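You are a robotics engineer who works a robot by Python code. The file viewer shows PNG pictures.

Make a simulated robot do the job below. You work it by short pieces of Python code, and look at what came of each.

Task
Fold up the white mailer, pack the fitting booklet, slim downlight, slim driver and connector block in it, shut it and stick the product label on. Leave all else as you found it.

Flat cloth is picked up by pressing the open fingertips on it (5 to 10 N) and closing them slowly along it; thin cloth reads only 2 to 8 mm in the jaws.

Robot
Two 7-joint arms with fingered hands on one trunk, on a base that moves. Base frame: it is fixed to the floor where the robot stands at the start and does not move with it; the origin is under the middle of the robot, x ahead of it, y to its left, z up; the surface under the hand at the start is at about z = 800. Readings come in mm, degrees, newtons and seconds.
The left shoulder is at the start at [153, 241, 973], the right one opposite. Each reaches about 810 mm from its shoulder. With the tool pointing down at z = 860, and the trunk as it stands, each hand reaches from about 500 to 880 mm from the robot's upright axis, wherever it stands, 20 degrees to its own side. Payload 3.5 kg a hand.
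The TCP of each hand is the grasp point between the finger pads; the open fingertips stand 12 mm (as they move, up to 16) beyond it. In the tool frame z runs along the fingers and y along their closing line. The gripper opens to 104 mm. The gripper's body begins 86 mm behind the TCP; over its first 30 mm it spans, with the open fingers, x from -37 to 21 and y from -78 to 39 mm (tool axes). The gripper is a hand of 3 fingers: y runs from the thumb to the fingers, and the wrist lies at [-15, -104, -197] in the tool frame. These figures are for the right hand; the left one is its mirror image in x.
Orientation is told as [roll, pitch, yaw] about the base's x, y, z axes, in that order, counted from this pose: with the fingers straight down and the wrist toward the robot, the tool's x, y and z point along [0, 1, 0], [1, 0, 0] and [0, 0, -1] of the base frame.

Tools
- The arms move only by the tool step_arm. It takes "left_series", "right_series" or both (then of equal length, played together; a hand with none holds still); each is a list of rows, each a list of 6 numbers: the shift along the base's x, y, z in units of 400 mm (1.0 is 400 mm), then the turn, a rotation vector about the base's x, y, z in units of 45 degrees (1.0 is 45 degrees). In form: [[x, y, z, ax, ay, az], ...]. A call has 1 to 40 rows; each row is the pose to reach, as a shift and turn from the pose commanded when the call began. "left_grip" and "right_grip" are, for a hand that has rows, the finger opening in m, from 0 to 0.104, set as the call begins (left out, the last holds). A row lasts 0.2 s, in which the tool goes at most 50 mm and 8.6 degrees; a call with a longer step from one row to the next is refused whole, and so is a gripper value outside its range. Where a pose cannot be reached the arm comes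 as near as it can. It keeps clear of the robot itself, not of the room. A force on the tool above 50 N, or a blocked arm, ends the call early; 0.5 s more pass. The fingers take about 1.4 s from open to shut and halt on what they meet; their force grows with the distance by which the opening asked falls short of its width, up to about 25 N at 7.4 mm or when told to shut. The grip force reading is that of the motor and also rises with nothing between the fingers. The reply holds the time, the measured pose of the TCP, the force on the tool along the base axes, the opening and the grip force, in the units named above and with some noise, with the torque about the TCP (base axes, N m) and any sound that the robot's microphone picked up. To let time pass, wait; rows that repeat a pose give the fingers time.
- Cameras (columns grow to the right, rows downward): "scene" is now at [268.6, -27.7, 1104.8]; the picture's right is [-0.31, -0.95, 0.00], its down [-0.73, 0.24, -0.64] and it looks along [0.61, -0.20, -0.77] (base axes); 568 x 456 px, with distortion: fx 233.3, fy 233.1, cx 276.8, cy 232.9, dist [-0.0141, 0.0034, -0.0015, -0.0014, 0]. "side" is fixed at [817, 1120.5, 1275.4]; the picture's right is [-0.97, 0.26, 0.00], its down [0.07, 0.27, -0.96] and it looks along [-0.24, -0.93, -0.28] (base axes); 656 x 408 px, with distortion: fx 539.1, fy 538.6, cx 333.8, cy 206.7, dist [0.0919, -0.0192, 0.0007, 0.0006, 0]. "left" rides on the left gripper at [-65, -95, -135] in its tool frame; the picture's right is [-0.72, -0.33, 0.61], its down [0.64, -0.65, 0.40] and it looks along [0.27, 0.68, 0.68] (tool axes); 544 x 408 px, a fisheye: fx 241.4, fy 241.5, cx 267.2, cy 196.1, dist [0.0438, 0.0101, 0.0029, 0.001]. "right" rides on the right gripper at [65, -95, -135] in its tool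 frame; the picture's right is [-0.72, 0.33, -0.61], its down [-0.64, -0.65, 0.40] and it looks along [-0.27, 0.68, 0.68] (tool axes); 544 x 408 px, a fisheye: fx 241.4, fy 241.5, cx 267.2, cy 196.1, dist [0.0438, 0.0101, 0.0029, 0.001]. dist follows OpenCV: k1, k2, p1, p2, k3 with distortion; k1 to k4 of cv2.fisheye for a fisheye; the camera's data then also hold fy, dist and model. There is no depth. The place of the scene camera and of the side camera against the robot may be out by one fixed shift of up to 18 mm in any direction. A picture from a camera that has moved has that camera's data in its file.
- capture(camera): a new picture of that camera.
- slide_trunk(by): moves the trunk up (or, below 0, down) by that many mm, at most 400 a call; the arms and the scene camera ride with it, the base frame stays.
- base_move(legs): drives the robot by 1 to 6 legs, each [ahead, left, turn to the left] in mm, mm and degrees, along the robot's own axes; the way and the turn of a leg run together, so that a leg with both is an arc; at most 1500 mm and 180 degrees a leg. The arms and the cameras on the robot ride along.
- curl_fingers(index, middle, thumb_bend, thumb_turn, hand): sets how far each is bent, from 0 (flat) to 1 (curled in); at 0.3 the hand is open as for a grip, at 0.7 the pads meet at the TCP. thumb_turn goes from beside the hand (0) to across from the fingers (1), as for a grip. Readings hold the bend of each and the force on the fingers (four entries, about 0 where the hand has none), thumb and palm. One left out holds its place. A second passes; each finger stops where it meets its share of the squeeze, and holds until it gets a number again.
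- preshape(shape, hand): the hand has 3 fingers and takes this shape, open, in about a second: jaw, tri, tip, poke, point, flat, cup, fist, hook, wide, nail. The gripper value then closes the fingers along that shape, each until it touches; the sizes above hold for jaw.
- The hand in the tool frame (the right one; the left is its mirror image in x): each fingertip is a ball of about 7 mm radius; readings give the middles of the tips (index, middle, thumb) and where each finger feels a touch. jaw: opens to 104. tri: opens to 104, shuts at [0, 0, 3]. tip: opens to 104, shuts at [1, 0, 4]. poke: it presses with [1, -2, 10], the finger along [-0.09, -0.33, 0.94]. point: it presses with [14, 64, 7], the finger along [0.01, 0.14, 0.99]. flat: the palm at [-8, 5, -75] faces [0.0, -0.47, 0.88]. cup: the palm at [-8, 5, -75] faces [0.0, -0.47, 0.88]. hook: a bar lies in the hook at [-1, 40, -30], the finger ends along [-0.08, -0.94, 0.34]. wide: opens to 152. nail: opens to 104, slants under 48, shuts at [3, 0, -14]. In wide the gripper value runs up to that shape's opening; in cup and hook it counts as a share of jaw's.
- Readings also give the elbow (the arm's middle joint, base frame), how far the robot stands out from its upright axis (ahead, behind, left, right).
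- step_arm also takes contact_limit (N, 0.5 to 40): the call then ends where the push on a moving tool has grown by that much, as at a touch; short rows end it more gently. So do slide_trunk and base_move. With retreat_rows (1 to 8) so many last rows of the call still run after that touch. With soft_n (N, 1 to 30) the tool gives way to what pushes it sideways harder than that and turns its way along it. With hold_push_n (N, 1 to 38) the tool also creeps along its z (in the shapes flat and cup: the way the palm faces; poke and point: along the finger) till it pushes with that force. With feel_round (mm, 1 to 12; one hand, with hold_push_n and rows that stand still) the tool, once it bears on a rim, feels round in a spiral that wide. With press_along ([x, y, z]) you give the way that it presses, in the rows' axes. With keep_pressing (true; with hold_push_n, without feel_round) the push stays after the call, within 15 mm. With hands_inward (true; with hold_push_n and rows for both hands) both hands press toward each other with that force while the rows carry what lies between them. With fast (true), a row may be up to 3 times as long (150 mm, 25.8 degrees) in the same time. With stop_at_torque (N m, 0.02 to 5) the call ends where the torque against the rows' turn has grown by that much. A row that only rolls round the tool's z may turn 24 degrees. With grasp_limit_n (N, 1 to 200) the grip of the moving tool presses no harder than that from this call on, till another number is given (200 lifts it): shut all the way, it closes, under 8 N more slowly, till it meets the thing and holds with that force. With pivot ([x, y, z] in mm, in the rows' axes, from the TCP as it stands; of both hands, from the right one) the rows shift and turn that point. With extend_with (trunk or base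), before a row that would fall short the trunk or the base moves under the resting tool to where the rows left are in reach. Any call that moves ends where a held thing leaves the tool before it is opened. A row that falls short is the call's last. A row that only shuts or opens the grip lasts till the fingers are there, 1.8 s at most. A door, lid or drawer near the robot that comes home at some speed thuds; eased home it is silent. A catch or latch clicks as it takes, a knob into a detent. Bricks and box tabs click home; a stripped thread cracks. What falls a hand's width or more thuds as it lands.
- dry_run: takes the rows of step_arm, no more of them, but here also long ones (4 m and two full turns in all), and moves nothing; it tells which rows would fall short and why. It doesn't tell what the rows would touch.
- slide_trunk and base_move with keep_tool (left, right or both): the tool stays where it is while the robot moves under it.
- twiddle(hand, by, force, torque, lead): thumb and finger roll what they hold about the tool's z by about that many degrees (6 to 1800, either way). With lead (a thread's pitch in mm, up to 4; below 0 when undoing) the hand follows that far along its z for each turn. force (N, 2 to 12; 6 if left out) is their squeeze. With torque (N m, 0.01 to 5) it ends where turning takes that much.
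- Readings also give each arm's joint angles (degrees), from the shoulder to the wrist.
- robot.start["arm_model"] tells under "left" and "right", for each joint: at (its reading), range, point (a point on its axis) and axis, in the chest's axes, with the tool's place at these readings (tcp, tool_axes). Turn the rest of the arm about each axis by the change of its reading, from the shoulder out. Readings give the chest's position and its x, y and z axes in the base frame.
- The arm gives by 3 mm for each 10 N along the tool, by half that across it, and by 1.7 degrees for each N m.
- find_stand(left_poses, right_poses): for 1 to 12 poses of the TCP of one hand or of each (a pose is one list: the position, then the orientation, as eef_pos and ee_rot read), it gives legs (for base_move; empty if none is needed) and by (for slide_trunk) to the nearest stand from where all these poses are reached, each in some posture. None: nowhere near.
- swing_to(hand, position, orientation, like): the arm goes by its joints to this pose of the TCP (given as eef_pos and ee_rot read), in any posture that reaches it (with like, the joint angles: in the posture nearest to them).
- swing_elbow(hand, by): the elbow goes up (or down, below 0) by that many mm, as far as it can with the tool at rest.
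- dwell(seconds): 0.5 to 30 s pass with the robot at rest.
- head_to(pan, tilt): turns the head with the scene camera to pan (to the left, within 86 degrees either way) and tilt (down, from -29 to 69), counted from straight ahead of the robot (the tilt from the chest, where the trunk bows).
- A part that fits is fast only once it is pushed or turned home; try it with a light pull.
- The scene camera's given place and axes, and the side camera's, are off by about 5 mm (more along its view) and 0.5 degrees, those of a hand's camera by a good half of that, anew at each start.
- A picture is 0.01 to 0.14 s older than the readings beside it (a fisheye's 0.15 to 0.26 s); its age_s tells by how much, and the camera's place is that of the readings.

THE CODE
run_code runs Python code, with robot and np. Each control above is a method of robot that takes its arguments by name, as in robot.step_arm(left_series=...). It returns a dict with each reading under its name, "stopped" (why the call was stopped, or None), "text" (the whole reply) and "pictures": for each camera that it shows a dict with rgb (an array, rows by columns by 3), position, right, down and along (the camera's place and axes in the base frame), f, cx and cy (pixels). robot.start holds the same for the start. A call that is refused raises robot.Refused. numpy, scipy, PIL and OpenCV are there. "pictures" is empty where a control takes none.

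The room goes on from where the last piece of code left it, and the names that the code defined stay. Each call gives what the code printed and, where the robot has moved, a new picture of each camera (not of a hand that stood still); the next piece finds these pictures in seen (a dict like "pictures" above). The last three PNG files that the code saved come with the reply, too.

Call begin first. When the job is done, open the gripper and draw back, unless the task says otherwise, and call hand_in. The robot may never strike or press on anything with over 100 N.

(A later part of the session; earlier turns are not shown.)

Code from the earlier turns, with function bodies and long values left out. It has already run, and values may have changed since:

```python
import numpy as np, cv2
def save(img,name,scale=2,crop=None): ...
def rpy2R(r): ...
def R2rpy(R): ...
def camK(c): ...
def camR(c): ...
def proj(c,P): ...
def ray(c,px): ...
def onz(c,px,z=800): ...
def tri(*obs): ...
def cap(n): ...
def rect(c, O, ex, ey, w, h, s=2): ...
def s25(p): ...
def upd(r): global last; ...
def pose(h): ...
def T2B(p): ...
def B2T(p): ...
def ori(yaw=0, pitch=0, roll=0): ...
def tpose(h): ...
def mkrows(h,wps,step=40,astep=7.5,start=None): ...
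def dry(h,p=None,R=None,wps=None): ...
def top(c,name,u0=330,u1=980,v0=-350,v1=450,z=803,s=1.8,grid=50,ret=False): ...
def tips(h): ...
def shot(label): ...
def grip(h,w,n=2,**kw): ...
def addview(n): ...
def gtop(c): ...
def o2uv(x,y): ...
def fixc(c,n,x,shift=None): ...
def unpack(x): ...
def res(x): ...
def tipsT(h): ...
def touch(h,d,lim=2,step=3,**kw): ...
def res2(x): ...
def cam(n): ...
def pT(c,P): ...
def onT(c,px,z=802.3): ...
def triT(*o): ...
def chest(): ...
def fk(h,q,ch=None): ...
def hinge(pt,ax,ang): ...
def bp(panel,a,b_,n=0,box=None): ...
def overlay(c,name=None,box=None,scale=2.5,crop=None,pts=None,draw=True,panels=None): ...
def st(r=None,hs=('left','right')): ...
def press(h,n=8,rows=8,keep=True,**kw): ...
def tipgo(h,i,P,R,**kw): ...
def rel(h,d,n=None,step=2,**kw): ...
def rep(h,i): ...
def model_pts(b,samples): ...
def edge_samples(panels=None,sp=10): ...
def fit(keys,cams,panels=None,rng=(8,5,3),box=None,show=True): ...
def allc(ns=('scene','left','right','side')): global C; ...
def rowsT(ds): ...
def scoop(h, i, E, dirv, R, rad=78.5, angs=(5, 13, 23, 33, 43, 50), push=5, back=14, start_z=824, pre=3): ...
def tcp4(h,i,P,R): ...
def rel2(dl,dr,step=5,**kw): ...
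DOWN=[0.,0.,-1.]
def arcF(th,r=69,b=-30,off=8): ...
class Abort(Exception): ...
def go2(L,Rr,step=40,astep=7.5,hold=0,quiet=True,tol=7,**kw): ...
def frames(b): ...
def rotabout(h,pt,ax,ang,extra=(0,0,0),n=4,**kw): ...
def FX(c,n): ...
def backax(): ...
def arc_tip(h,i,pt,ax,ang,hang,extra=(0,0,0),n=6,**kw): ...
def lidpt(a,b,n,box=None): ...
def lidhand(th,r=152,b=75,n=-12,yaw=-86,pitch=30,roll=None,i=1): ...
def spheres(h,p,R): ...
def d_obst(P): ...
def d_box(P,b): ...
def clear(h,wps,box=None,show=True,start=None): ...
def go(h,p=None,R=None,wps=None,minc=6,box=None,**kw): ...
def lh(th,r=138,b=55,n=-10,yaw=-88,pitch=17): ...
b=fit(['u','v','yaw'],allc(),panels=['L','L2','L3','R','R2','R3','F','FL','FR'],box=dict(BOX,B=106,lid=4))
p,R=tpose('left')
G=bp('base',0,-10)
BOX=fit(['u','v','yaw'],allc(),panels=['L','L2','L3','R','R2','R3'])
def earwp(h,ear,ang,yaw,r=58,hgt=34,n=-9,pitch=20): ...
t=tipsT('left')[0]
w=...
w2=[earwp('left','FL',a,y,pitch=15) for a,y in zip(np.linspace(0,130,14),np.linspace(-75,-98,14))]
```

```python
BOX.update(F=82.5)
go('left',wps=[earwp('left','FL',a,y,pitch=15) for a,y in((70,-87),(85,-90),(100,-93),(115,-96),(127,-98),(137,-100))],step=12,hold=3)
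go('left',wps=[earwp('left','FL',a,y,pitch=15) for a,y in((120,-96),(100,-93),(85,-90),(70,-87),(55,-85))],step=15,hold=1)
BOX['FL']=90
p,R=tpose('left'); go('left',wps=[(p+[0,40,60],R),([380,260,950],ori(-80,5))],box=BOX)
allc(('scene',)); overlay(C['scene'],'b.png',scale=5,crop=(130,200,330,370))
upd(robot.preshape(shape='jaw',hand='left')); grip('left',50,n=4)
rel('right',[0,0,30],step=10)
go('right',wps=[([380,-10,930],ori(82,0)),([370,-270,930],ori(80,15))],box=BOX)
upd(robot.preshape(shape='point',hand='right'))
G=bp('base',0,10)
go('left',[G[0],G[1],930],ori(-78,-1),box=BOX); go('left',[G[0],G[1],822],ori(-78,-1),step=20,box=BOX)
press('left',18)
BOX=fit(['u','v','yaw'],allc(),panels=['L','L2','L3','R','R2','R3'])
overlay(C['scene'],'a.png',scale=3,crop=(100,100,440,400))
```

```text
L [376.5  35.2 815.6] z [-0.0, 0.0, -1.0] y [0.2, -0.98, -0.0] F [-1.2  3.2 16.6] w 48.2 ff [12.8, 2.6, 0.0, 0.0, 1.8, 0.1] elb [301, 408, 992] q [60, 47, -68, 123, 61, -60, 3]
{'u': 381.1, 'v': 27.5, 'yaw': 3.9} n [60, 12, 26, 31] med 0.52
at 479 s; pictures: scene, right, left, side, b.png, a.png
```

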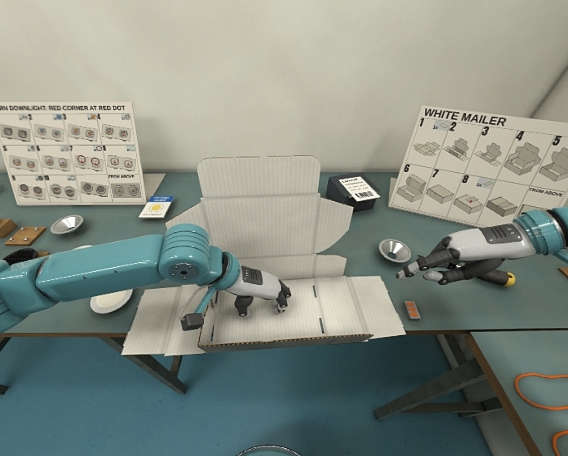

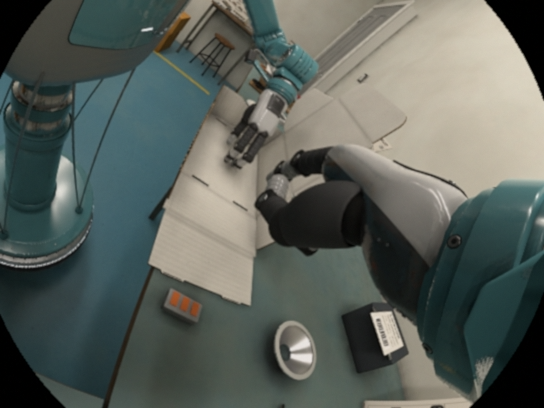

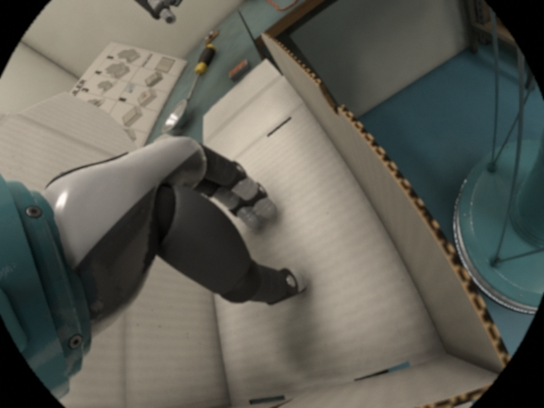

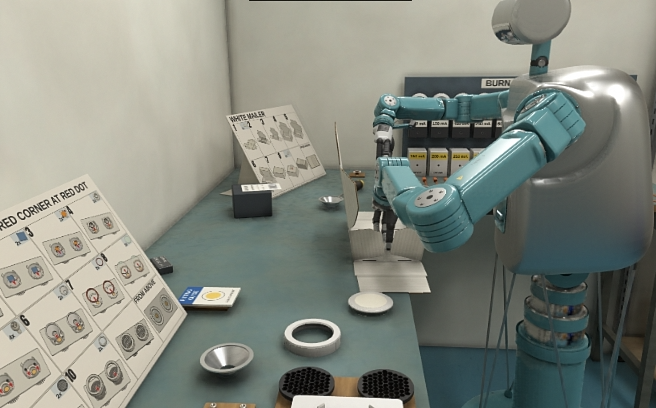

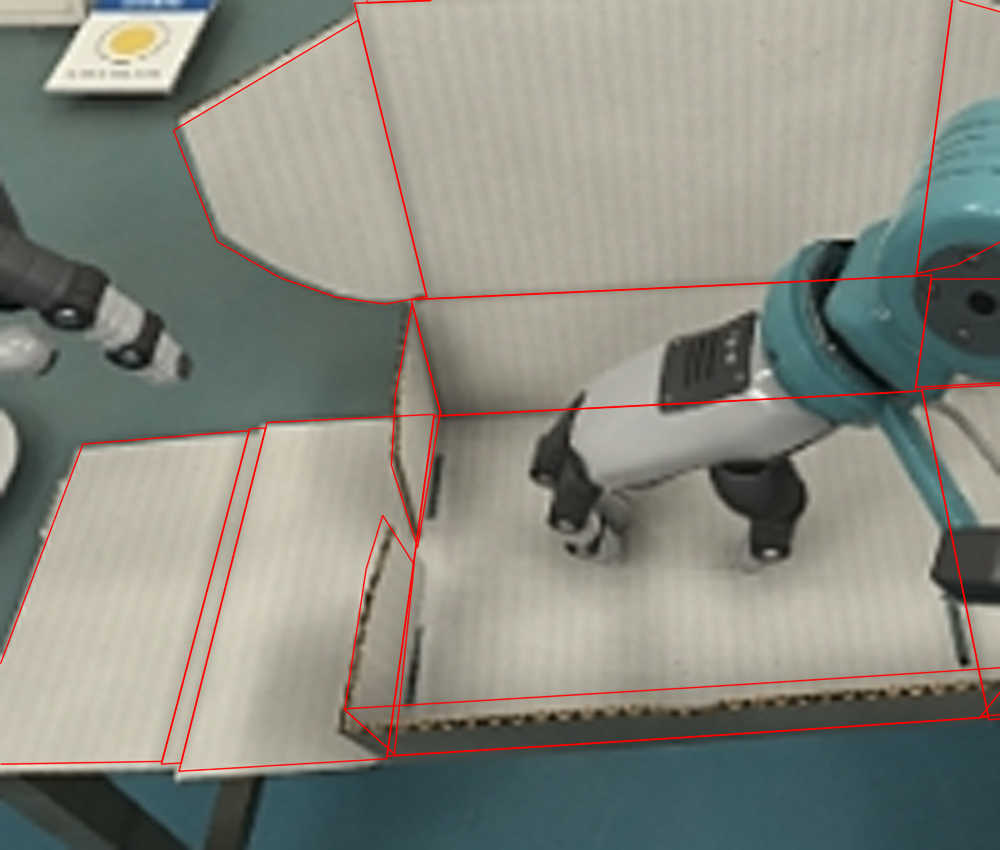

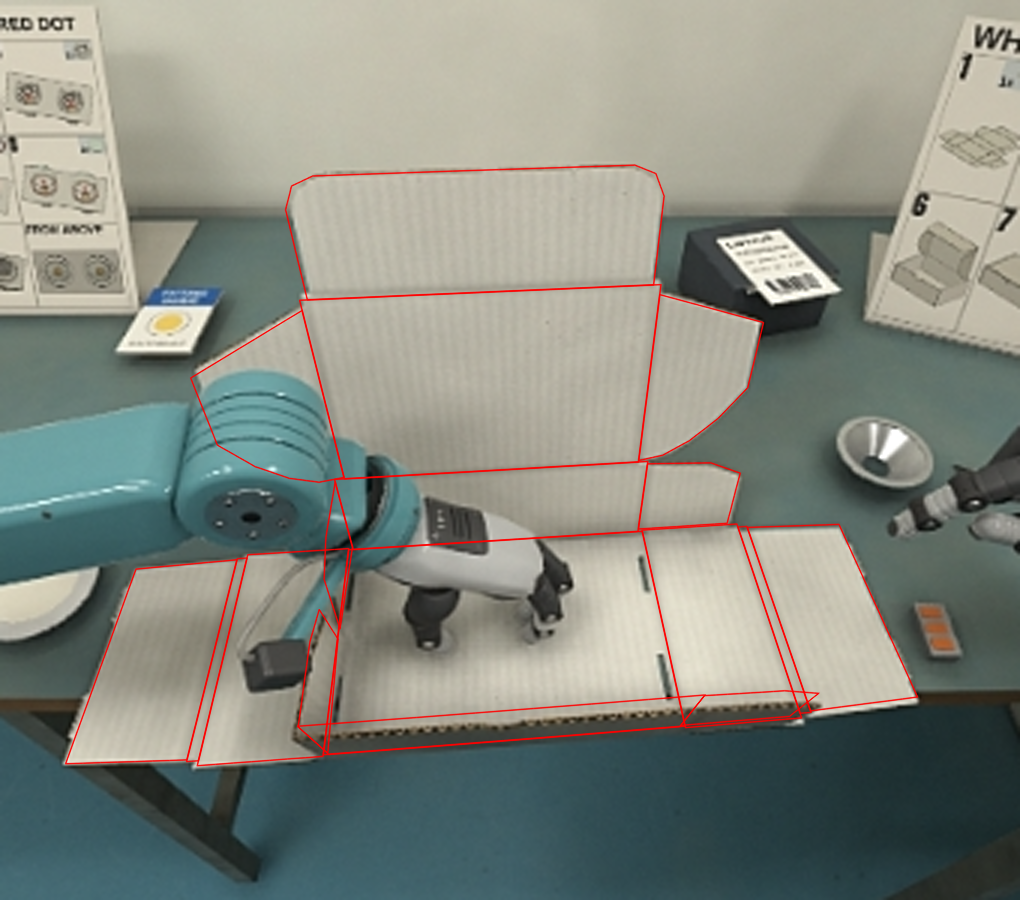

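```python
upd(robot.dwell(seconds=0.5))
w=[earwp('right','BR',-12,82,r=100,hgt=60,pitch=18),earwp('right','BR',-12,84,hgt=28,pitch=18)]
w2=[earwp('right','BR',a,y,hgt=28,pitch=18) for a,y in zip(np.linspace(0,131,14),np.linspace(86,64,14))]
clear('right',w,box=BOX); clear('right',w2,box=dict(BOX,BR=90),start=w[-1]); print(dry('right',wps=w+w2)['text'])
go('right',wps=w,step=25,quiet=False)
go('right',wps=w2[:7],step=12,quiet=False,hold=1)
go('right',wps=w2[7:],step=12,quiet=False,hold=2)
go('right',wps=[earwp('right','BR',a,y,hgt=28,pitch=18) for a,y in((115,64),(100,66),(85,68),(70,70),(55,72))],step=15,quiet=False,hold=1)
BOX['BR']=90
allc(('scene','left','right')); overlay(C['scene'],'b.png',scale=5,crop=(220,200,420,370))
```

```text
clearance right [('palm2', 'box.BR', 48), ('palm', 'refl', 54), ('palm2', 'refl', 60)]
clearance right [('palm2', 'box.BR', 30), ('palm', 'refl', 55), ('palm2', 'box.DR', 55)]
every row is in reach
right fingertips at the last pose, as now bent (base frame): [[378.0, -180.0, 835.0], [337.0, -257.0, 868.0], [349.0, -204.0, 852.0]]
R [ 496.9 -194.8  807.8] z [0.03, 0.31, -0.95] y [0.1, 0.95, 0.31] F [-0.3  0.1  0.4] w 96.1 ff [0.0, 0.0, 0.1, 0.0, 0.0, 0.0] elb [221, -370, 1019] q [76, 24, -70, 47, 124, -73, -89]
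R [ 427.4 -181.2  817.8] z [0.08, 0.3, -0.95] y [0.23, 0.92, 0.31] F [ 0.3 -1.2  0. ] w 96.1 ff [1.1, 0.0, 0.0, 0.1, 0.1, 0.1] elb [151, -449, 1020] q [71, 44, -75, 87, 120, -51, -69]
R [ 404.1 -114.1  814. ] z [0.13, 0.28, -0.95] y [0.42, 0.86, 0.31] F [ 0.4 -1.3  1.1] w 0.0 ff [1.0, 0.0, 0.1, 0.0, 0.1, 0.1] elb [151, -451, 1031] q [75, 45, -87, 105, 95, -29, -33]
R [ 424.  -184.5  815.9] z [0.1, 0.3, -0.95] y [0.3, 0.9, 0.32] F [0.3 1.1 0.1] w 0.0 ff [0.0, 0.0, 0.0, 0.0, 0.0, 0.1] elb [136, -456, 1021] q [70, 47, -76, 90, 119, -46, -66]
at 489 s; pictures: scene, right, side, b.png
```

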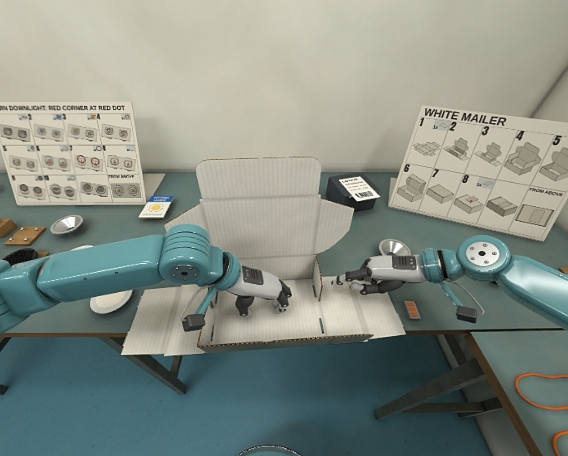

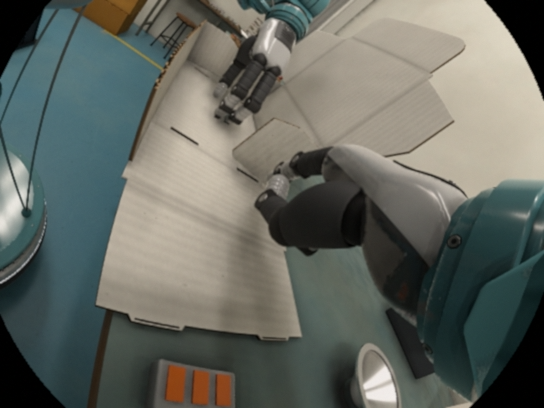

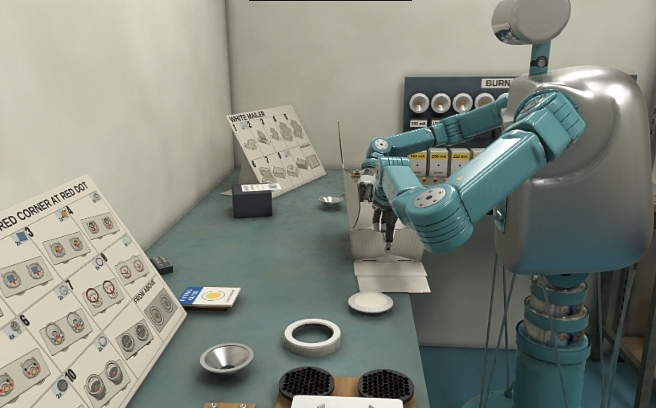

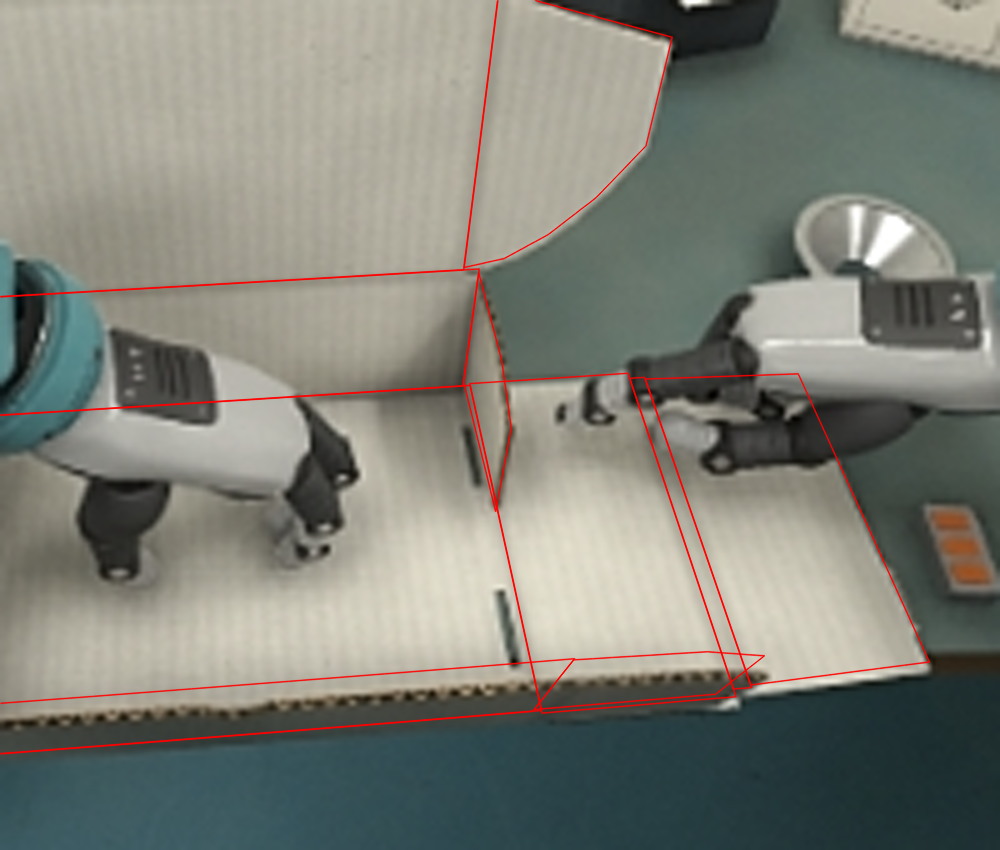

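```python
BOX['F']=80
t=tipsT('right')[0]
w=[tcp4('right',0,t+[-10,-45,30],ori(75,16)),earwp('right','FR',-16,75,r=100,hgt=55,pitch=15),earwp('right','FR',-16,75,hgt=28,pitch=15)]
BOX['F']=86
w2=[earwp('right','FR',a,y,hgt=28,pitch=15) for a,y in zip(np.linspace(0,134,14),np.linspace(75,98,14))]
clear('right',w,box=BOX); clear('right',w2,box=dict(BOX,FR=90),start=w[-1]); print(dry('right',wps=w+w2)['text'])
go('right',wps=w,step=25,quiet=False)
go('right',wps=w2[:7],step=12,quiet=False,hold=1)
go('right',wps=w2[7:],step=12,quiet=False,hold=2)
go('right',wps=[earwp('right','FR',a,y,hgt=28,pitch=15) for a,y in((115,96),(100,93),(85,90),(70,87),(55,85))],step=15,quiet=False,hold=1)
BOX.update(FR=90,F=82)
allc(('scene','left','right')); overlay(C['scene'],'b.png',scale=5,crop=(220,200,420,370)); overlay(C['right'],'a.png',scale=2)
```

```text
clearance right [('palm2', 'box.FR', 48), ('palm2', 'box.DR', 79), ('palm2', 'box.R3', 80)]
clearance right [('palm2', 'box.FR', 27), ('palm2', 'box.BR', 30), ('palm2', 'box.F', 62)]
every row is in reach
right fingertips at the last pose, as now bent (base frame): [[321.0, -161.0, 832.0], [331.0, -246.0, 869.0], [311.0, -197.0, 850.0]]
R [ 285.2 -206.9  806.8] z [0.07, 0.24, -0.97] y [0.25, 0.93, 0.25] F [-0.6  0.4  0.6] w 0.0 ff [0.0, 0.0, 0.1, 0.0, 0.0, 0.0] elb [45, -508, 1054] q [65, 68, -80, 118, 112, -39, -62]
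R [ 366.4 -186.6  817.4] z [0.01, 0.26, -0.96] y [0.07, 0.96, 0.26] F [-1.  -1.4 -0.2] w 0.0 ff [0.8, 0.1, 0.1, 0.1, 0.0, 0.0] elb [129, -467, 1029] q [71, 50, -77, 96, 120, -56, -72]
R [ 380.4 -109.8  817.8] z [-0.03, 0.26, -0.97] y [-0.13, 0.96, 0.26] F [ 0.6 -1.2 -0.6] w 96.0 ff [1.0, 0.0, 0.1, 0.0, 0.0, 0.1] elb [187, -417, 1019] q [75, 35, -80, 88, 118, -61, -74]
R [ 363.  -192.5  814.8] z [0.02, 0.26, -0.97] y [0.08, 0.96, 0.26] F [0.  1.2 0. ] w 0.0 ff [0.1, 0.0, 0.0, 0.1, 0.0, 0.0] elb [122, -471, 1031] q [71, 51, -77, 97, 120, -55, -72]
at 500 s; pictures: scene, right, side, b.png, a.png
```

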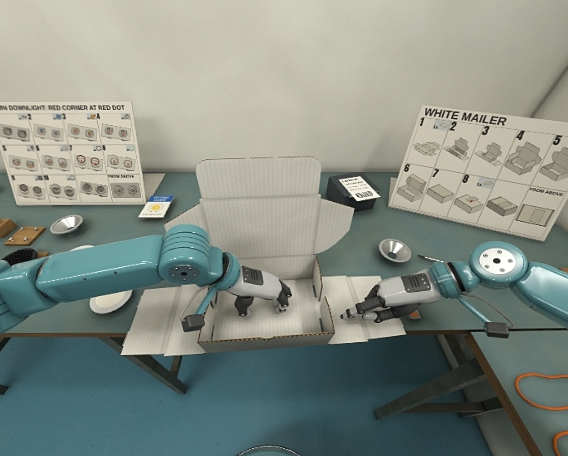

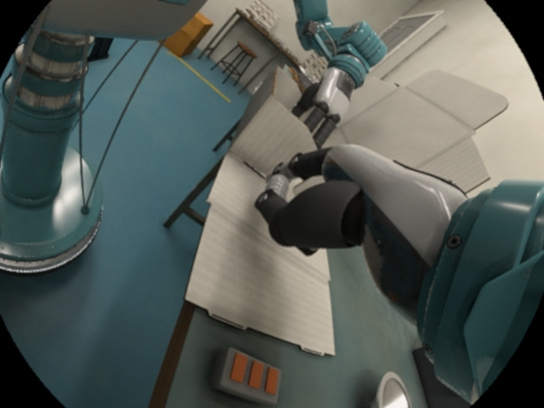

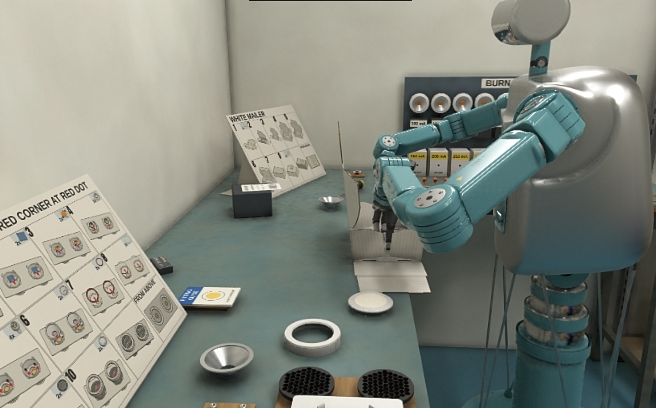

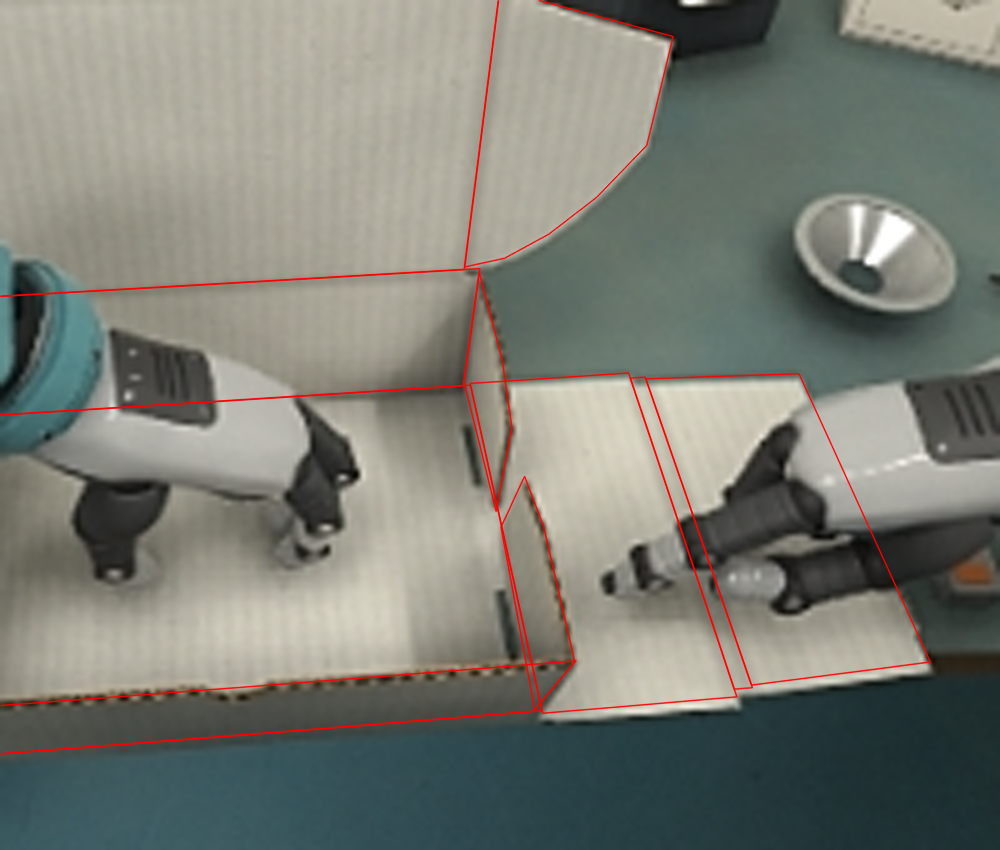

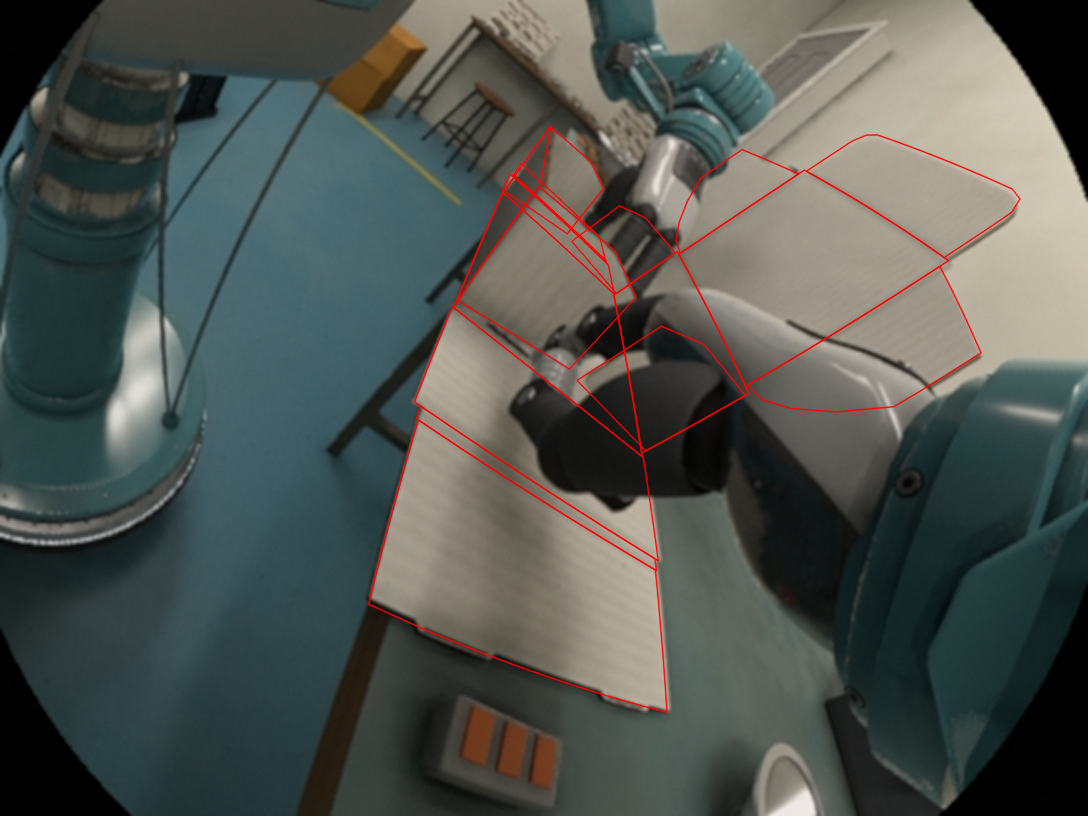

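```python
BOX.update(F=83,B=85)
p,R=tpose('right'); go('right',wps=[(p+[0,-30,60],R),([440,-215,900],ori(20,0))],box=BOX)
upd(robot.preshape(shape='poke',hand='right')); upd(robot.dwell(seconds=0.5))
press('left',3,rows=6)
E=bp('R3',73,-238); R=ori(15,0)
go('right',wps=[tcp4('right',0,[E[0]+14,E[1],860],R),tcp4('right',0,[E[0]+14,E[1],814],R)],step=15,box=BOX)
press('right',2,rows=8,keep=False); t=tipsT('right')[0]; print(t,E)
rel('right',[E[0]+4-26-t[0],-2,0],step=3,hold_push_n=2,press_along=DOWN); rep('right',0)
rel('right',[14,0,0],step=4); rel('right',[0,0,70],step=25)
WING=['L','L2','L3','R','R2','R3']
BOX=fit(['u','v','yaw'],allc(),panels=WING,box=dict(BOX,yaw=-1,u=378),rng=(12,8,5,3))
overlay(C['scene'],'a.png',scale=3,crop=(100,100,440,400)); print(bp('R3',-71,-281),bp('L3',-71,281))
```

```text
L [374.1  36.3 816. ] z [-0.0, 0.01, -1.0] y [0.21, -0.98, -0.01] F [-0.6 -1.4  2.8] w 49.7 ff [0.1, 2.8, 0.1, 0.1, 0.1, 0.0] elb [305, 405, 992] q [61, 47, -67, 124, 60, -61, 4]
R [ 483.4 -208.   811.6] z [0.0, -0.0, -1.0] y [0.97, 0.26, 0.0] F [ 0.4 -0.2  0.8] w 0.0 ff [1.3, 0.2, 0.1, 0.1, 0.0, 0.1] elb [182, -435, 1056] q [84, 40, -90, 100, 50, -52, 44]
[ 484.  -206.   808.7] [ 470.3 -204.9  801.3]
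tip [ 443.5 -208.   809.3] F [1.6 0.5 0.1] [0.8, 0.0, 0.1, 0.0, 0.0, 0.1]
{'u': 375.7, 'v': 30.3, 'yaw': -0.9} n [70, 5, 19, 20] med 0.55
[ 300.5 -249.6  801.3] [308.9 312.3 801.3]
at 516 s; pictures: scene, right, side, a.png
```

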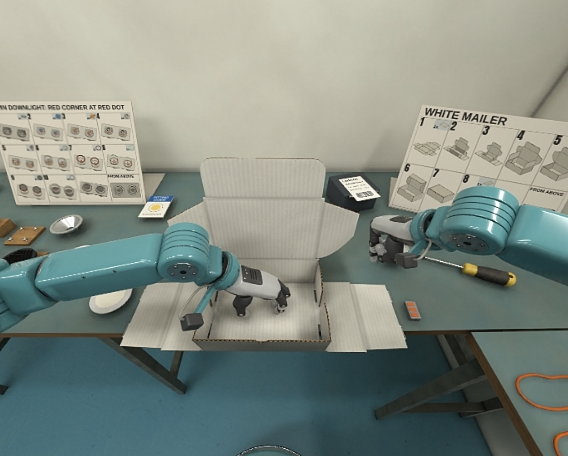

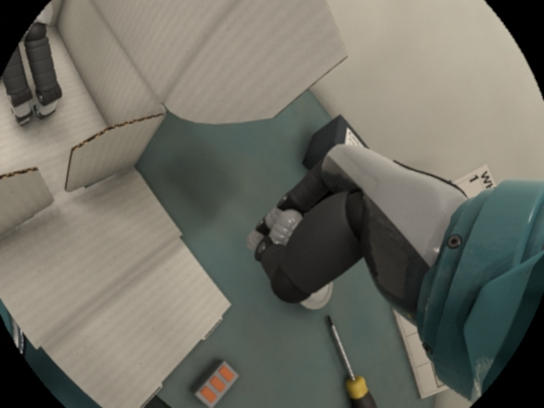

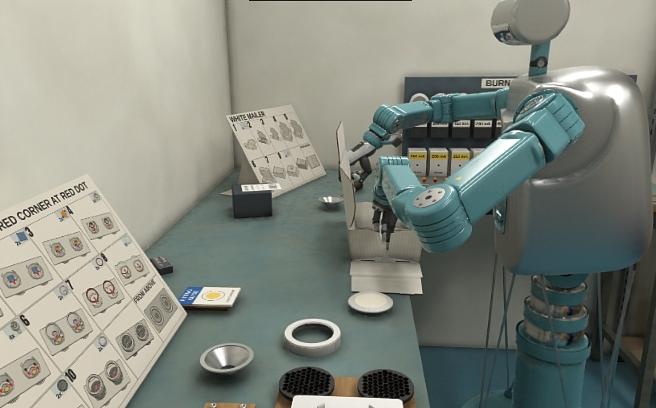

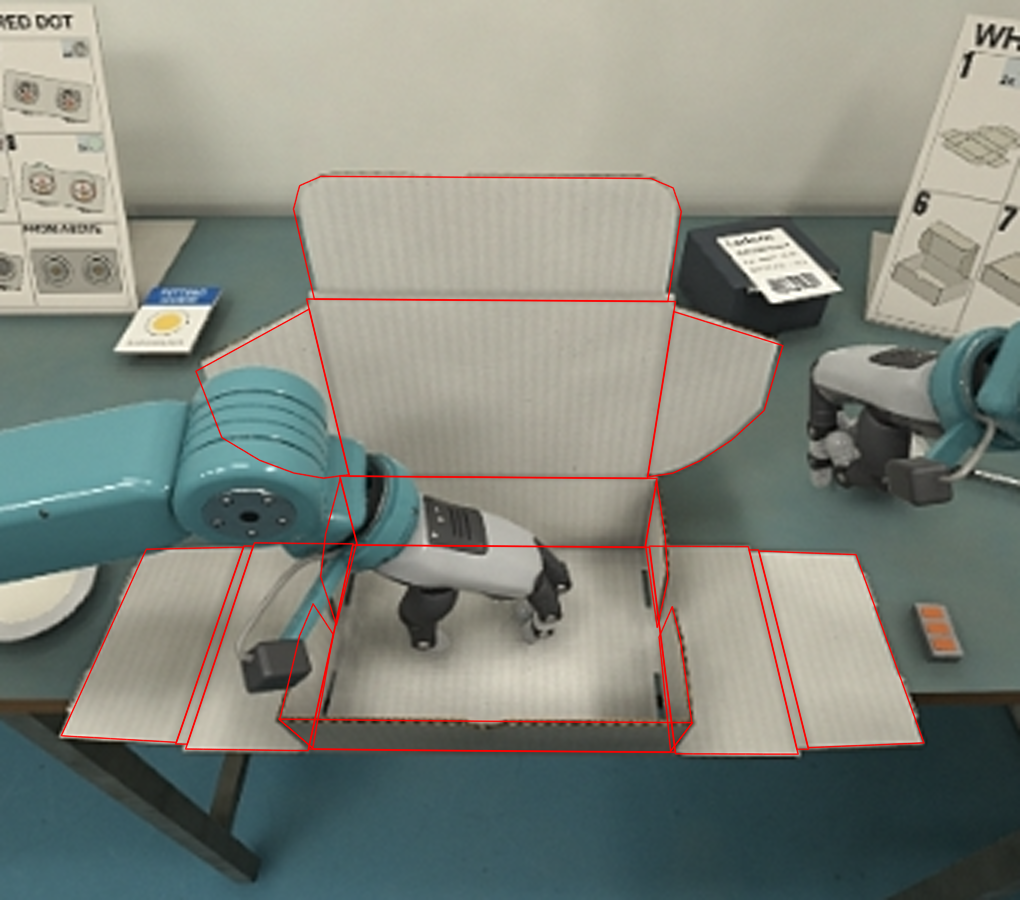

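```python
press('left',16)
go('right',[330,-300,900],ori(80,15),box=BOX)
upd(robot.preshape(shape='nail',hand='right')); grip('right',45,n=4); upd(robot.curl_fingers(index=0.95,hand='right')); upd(robot.dwell(seconds=0.5)); print(tips('right'))
def wingwp(h,psi,r=149,a=-58,n=-9,pitch=20,yaw=None):
    s=1 if h=='left' else -1; k='L' if s==1 else 'R'
    return tcp4(h,2,bp(k,a,s*(118+r),n,dict(BOX,**{k:psi})),ori(-s*85 if yaw is None else yaw,pitch))
w=[wingwp('right',0,r=182,n=30,a=-60),wingwp('right',0,r=182,n=-13,a=-60),wingwp('right',0,n=-13,a=-60)]
w2=[wingwp('right',ps,a=a,pitch=pt,r=r) for ps,a,pt,r in((8,-60,20,150),(18,-56,20,149),(30,-50,20,148),(42,-45,18,147),(54,-42,15,147),(66,-40,12,147),(78,-40,10,147),(88,-40,8,147),(96,-40,6,147))]
clear('right',w,box=BOX); print(dry('right',wps=w+w2)['text'])
go('right',wps=w,step=15,quiet=False); print(tipsT('right')[2])
go('right',wps=w2[:3],step=12,quiet=False,hold=2)
b=fit(['R','R2'],allc(),panels=['R','R2','R3'],box=dict(BOX,R=24,R2=6,R3=4),rng=(10,5,3))
overlay(C['right'],'a.png',scale=2,box=b)
```

```text
L [376.8  35.6 815.1] z [0.0, 0.01, -1.0] y [0.21, -0.98, -0.01] F [-1.3  2.5 17.3] w 49.8 ff [4.5, 6.6, 0.0, 0.0, 6.0, 0.0] elb [304, 414, 991] q [60, 47, -67, 123, 60, -61, 4]
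[[  4.7  -9.5 -46.5]
 [ -9.   -3.4 -46.6]
 [  1.5 -30.5 -14.5]]
clearance right [('palm2', 'box.R3', 47), ('palm2', 'conn', 47), ('palm2', 'table', 50)]
every row is in reach
right fingertips at the last pose, as now bent (base frame): [[298.0, -162.0, 980.0], [313.0, -162.0, 981.0], [295.0, -180.0, 947.0]]
R [ 314.9 -206.7  783.5] z [0.03, 0.34, -0.94] y [0.08, 0.94, 0.34] F [-0.6  0.2  0.2] w 23.9 ff [0.0, 0.1, 0.1, 0.0, 0.0, 0.0] elb [77, -486, 1028] q [64, 58, -80, 100, 128, -50, -85]
[ 310.5 -240.1  786.8]
R [ 328.2 -183.9  863. ] z [0.03, 0.34, -0.94] y [0.08, 0.94, 0.34] F [-0.1 -0.1 -1.8] w 23.9 ff [0.0, 0.0, 0.0, 0.0, 1.1, 0.0] elb [92, -490, 1058] q [74, 59, -79, 109, 126, -52, -71]
{'R': 23.7, 'R2': 10.7} n [29, 3, 10, 2] med 0.49
at 531 s; pictures: scene, right, side, a.png
```

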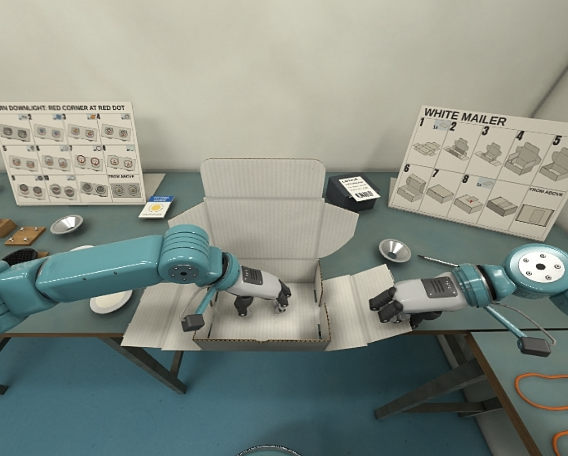

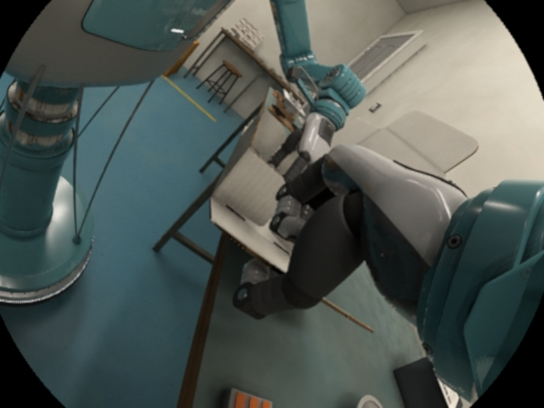

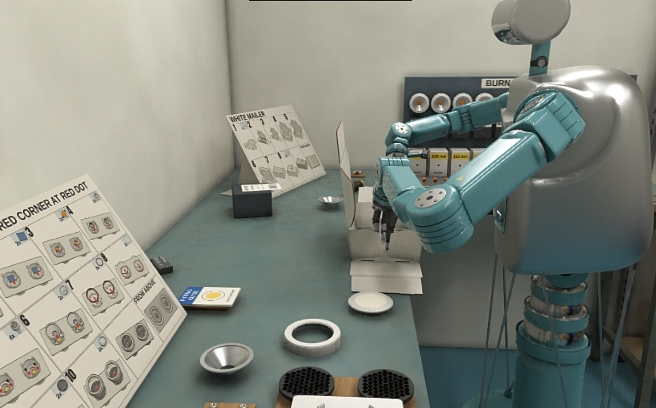

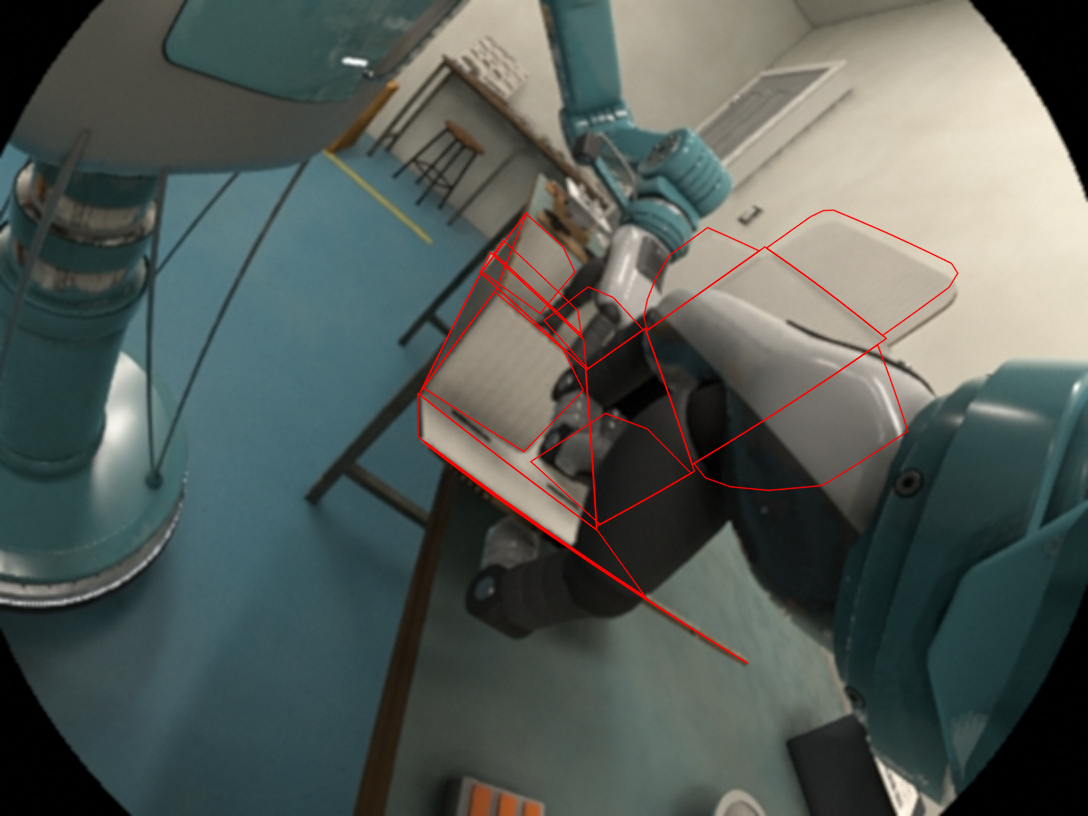

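```python
go('right',wps=w2[3:],step=14,quiet=False,hold=2)
allc()
b=dict(BOX,R=89,R2=10,R3=6)
overlay(C['scene'],'a.png',scale=5,crop=(220,180,420,370),box=b); overlay(C['left'],'b.png',scale=2,box=b)
```

```text
R [338.  -49.1 938.8] z [0.01, 0.11, -0.99] y [0.09, 0.99, 0.11] F [-0.5  0.   0.2] w 23.9 ff [0.0, 0.1, 0.1, 0.0, 0.7, 0.0] elb [216, -423, 1122] q [98, 35, -88, 115, 103, -50, -22]
at 535 s; pictures: scene, right, side, a.png, b.png
```

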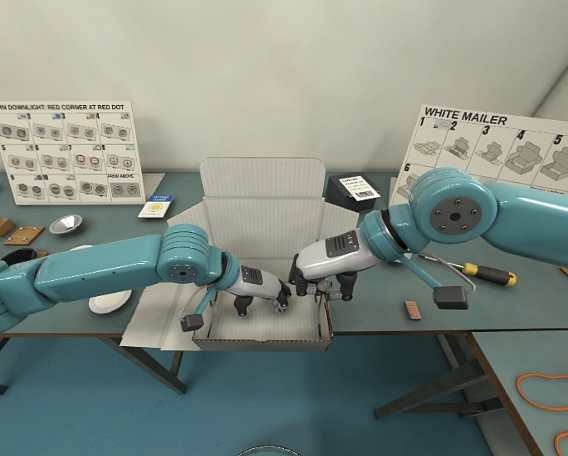

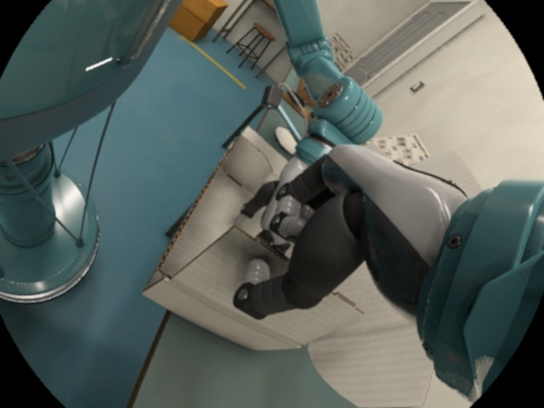

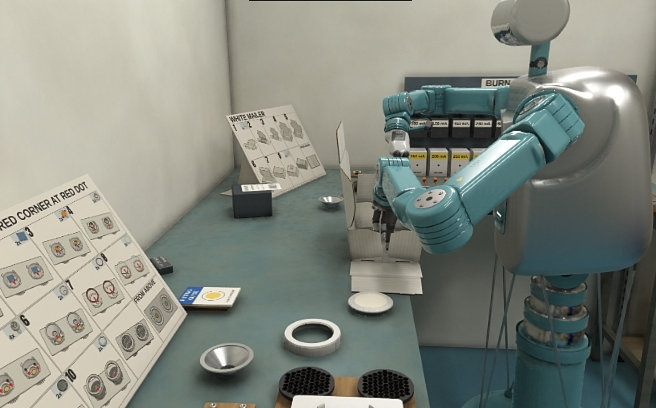

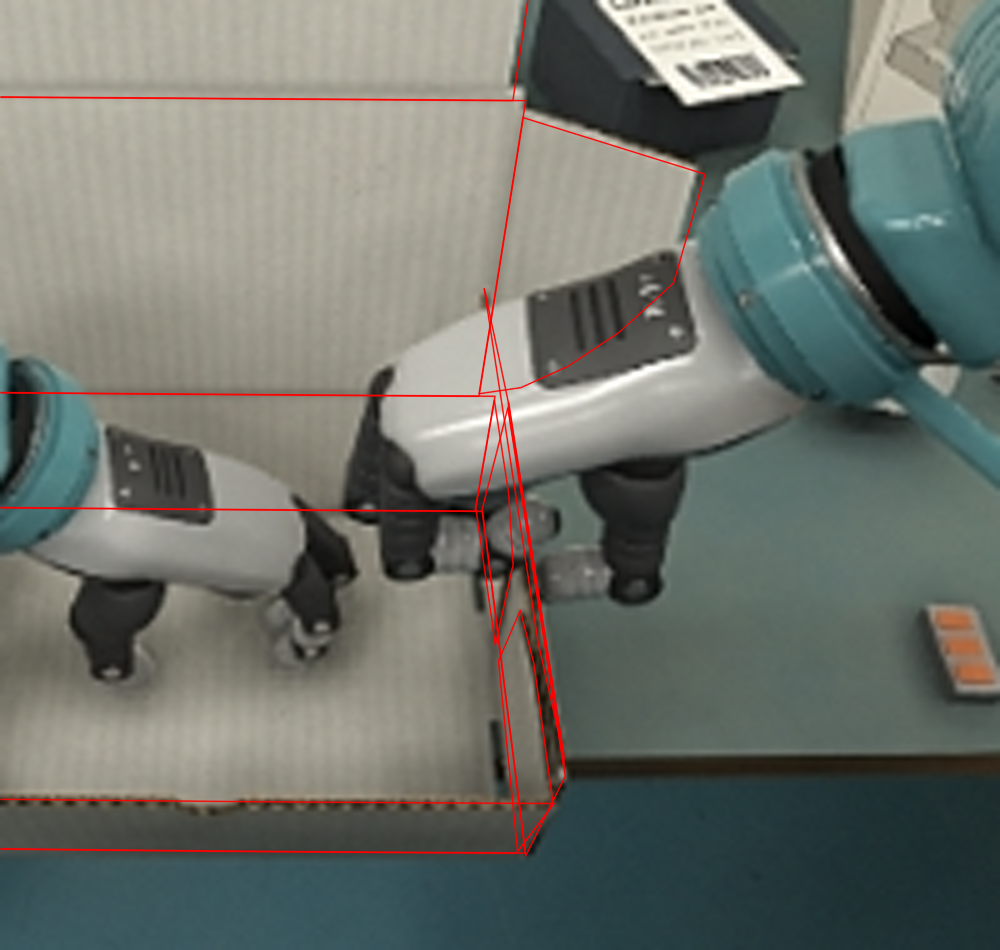

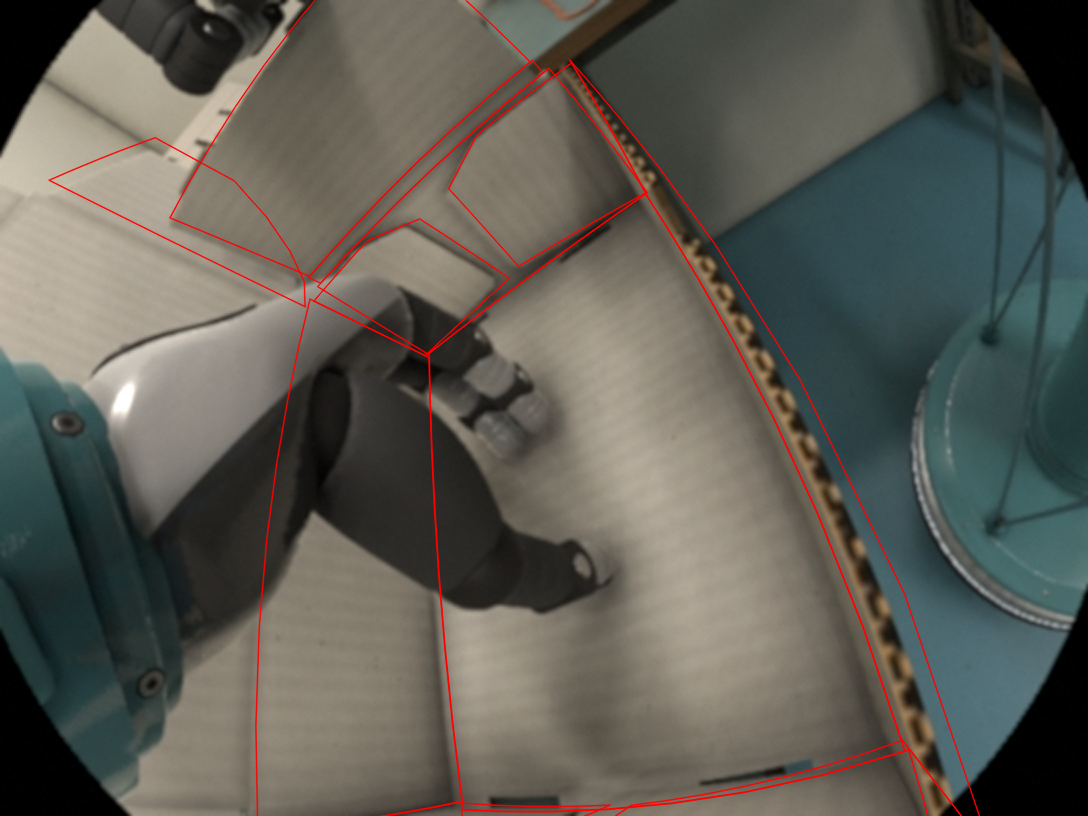

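```python
go('right',wps=[wingwp('right',ps,a=-40,pitch=pt,r=147) for ps,pt in((85,8),(72,10),(60,14),(48,16),(40,16))],step=18,hold=1)
p,R=tpose('right'); go('right',wps=[(p+[0,-45,10],R),(p+[0,-70,70],R)])
BOX=fit(['R','R2'],allc(),panels=['R','R2','R3'],box=dict(BOX,R=52,R2=0,R3=0),rng=(14,8,5,3))
rel('left',[0,0,20],step=10)
G=bp('base',8,48)
go('left',[G[0],G[1],835],ori(-80,-1),grip=40,box=BOX,hold=2); go('left',[G[0],G[1],821],ori(-80,-1),step=20,box=BOX)
press('left',18)
upd(robot.preshape(shape='jaw',hand='right'))
BOX=fit(['u','v','yaw'],allc(),panels=['L','L2','L3','lid','tuck','DR','F'],rng=(8,5,3))
overlay(C['scene'],'a.png',scale=3,crop=(100,100,440,400)); overlay(C['right'],'b.png',scale=2)
```

```text
{'R': 43.8, 'R2': 2.2} n [30, 2] med 0.47
L [385.4  76.3 814.6] z [0.0, 0.0, -1.0] y [0.17, -0.99, -0.0] F [-1.1  4.2 19.1] w 39.2 ff [11.8, 3.4, 0.0, 0.0, 4.7, 0.0] elb [287, 443, 1010] q [59, 54, -65, 123, 68, -57, -6]
{'u': 377.8, 'v': 30.9, 'yaw': -0.7} n [61, 6, 11, 25] med 0.49
at 545 s; pictures: scene, right, left, side, a.png, b.png
```

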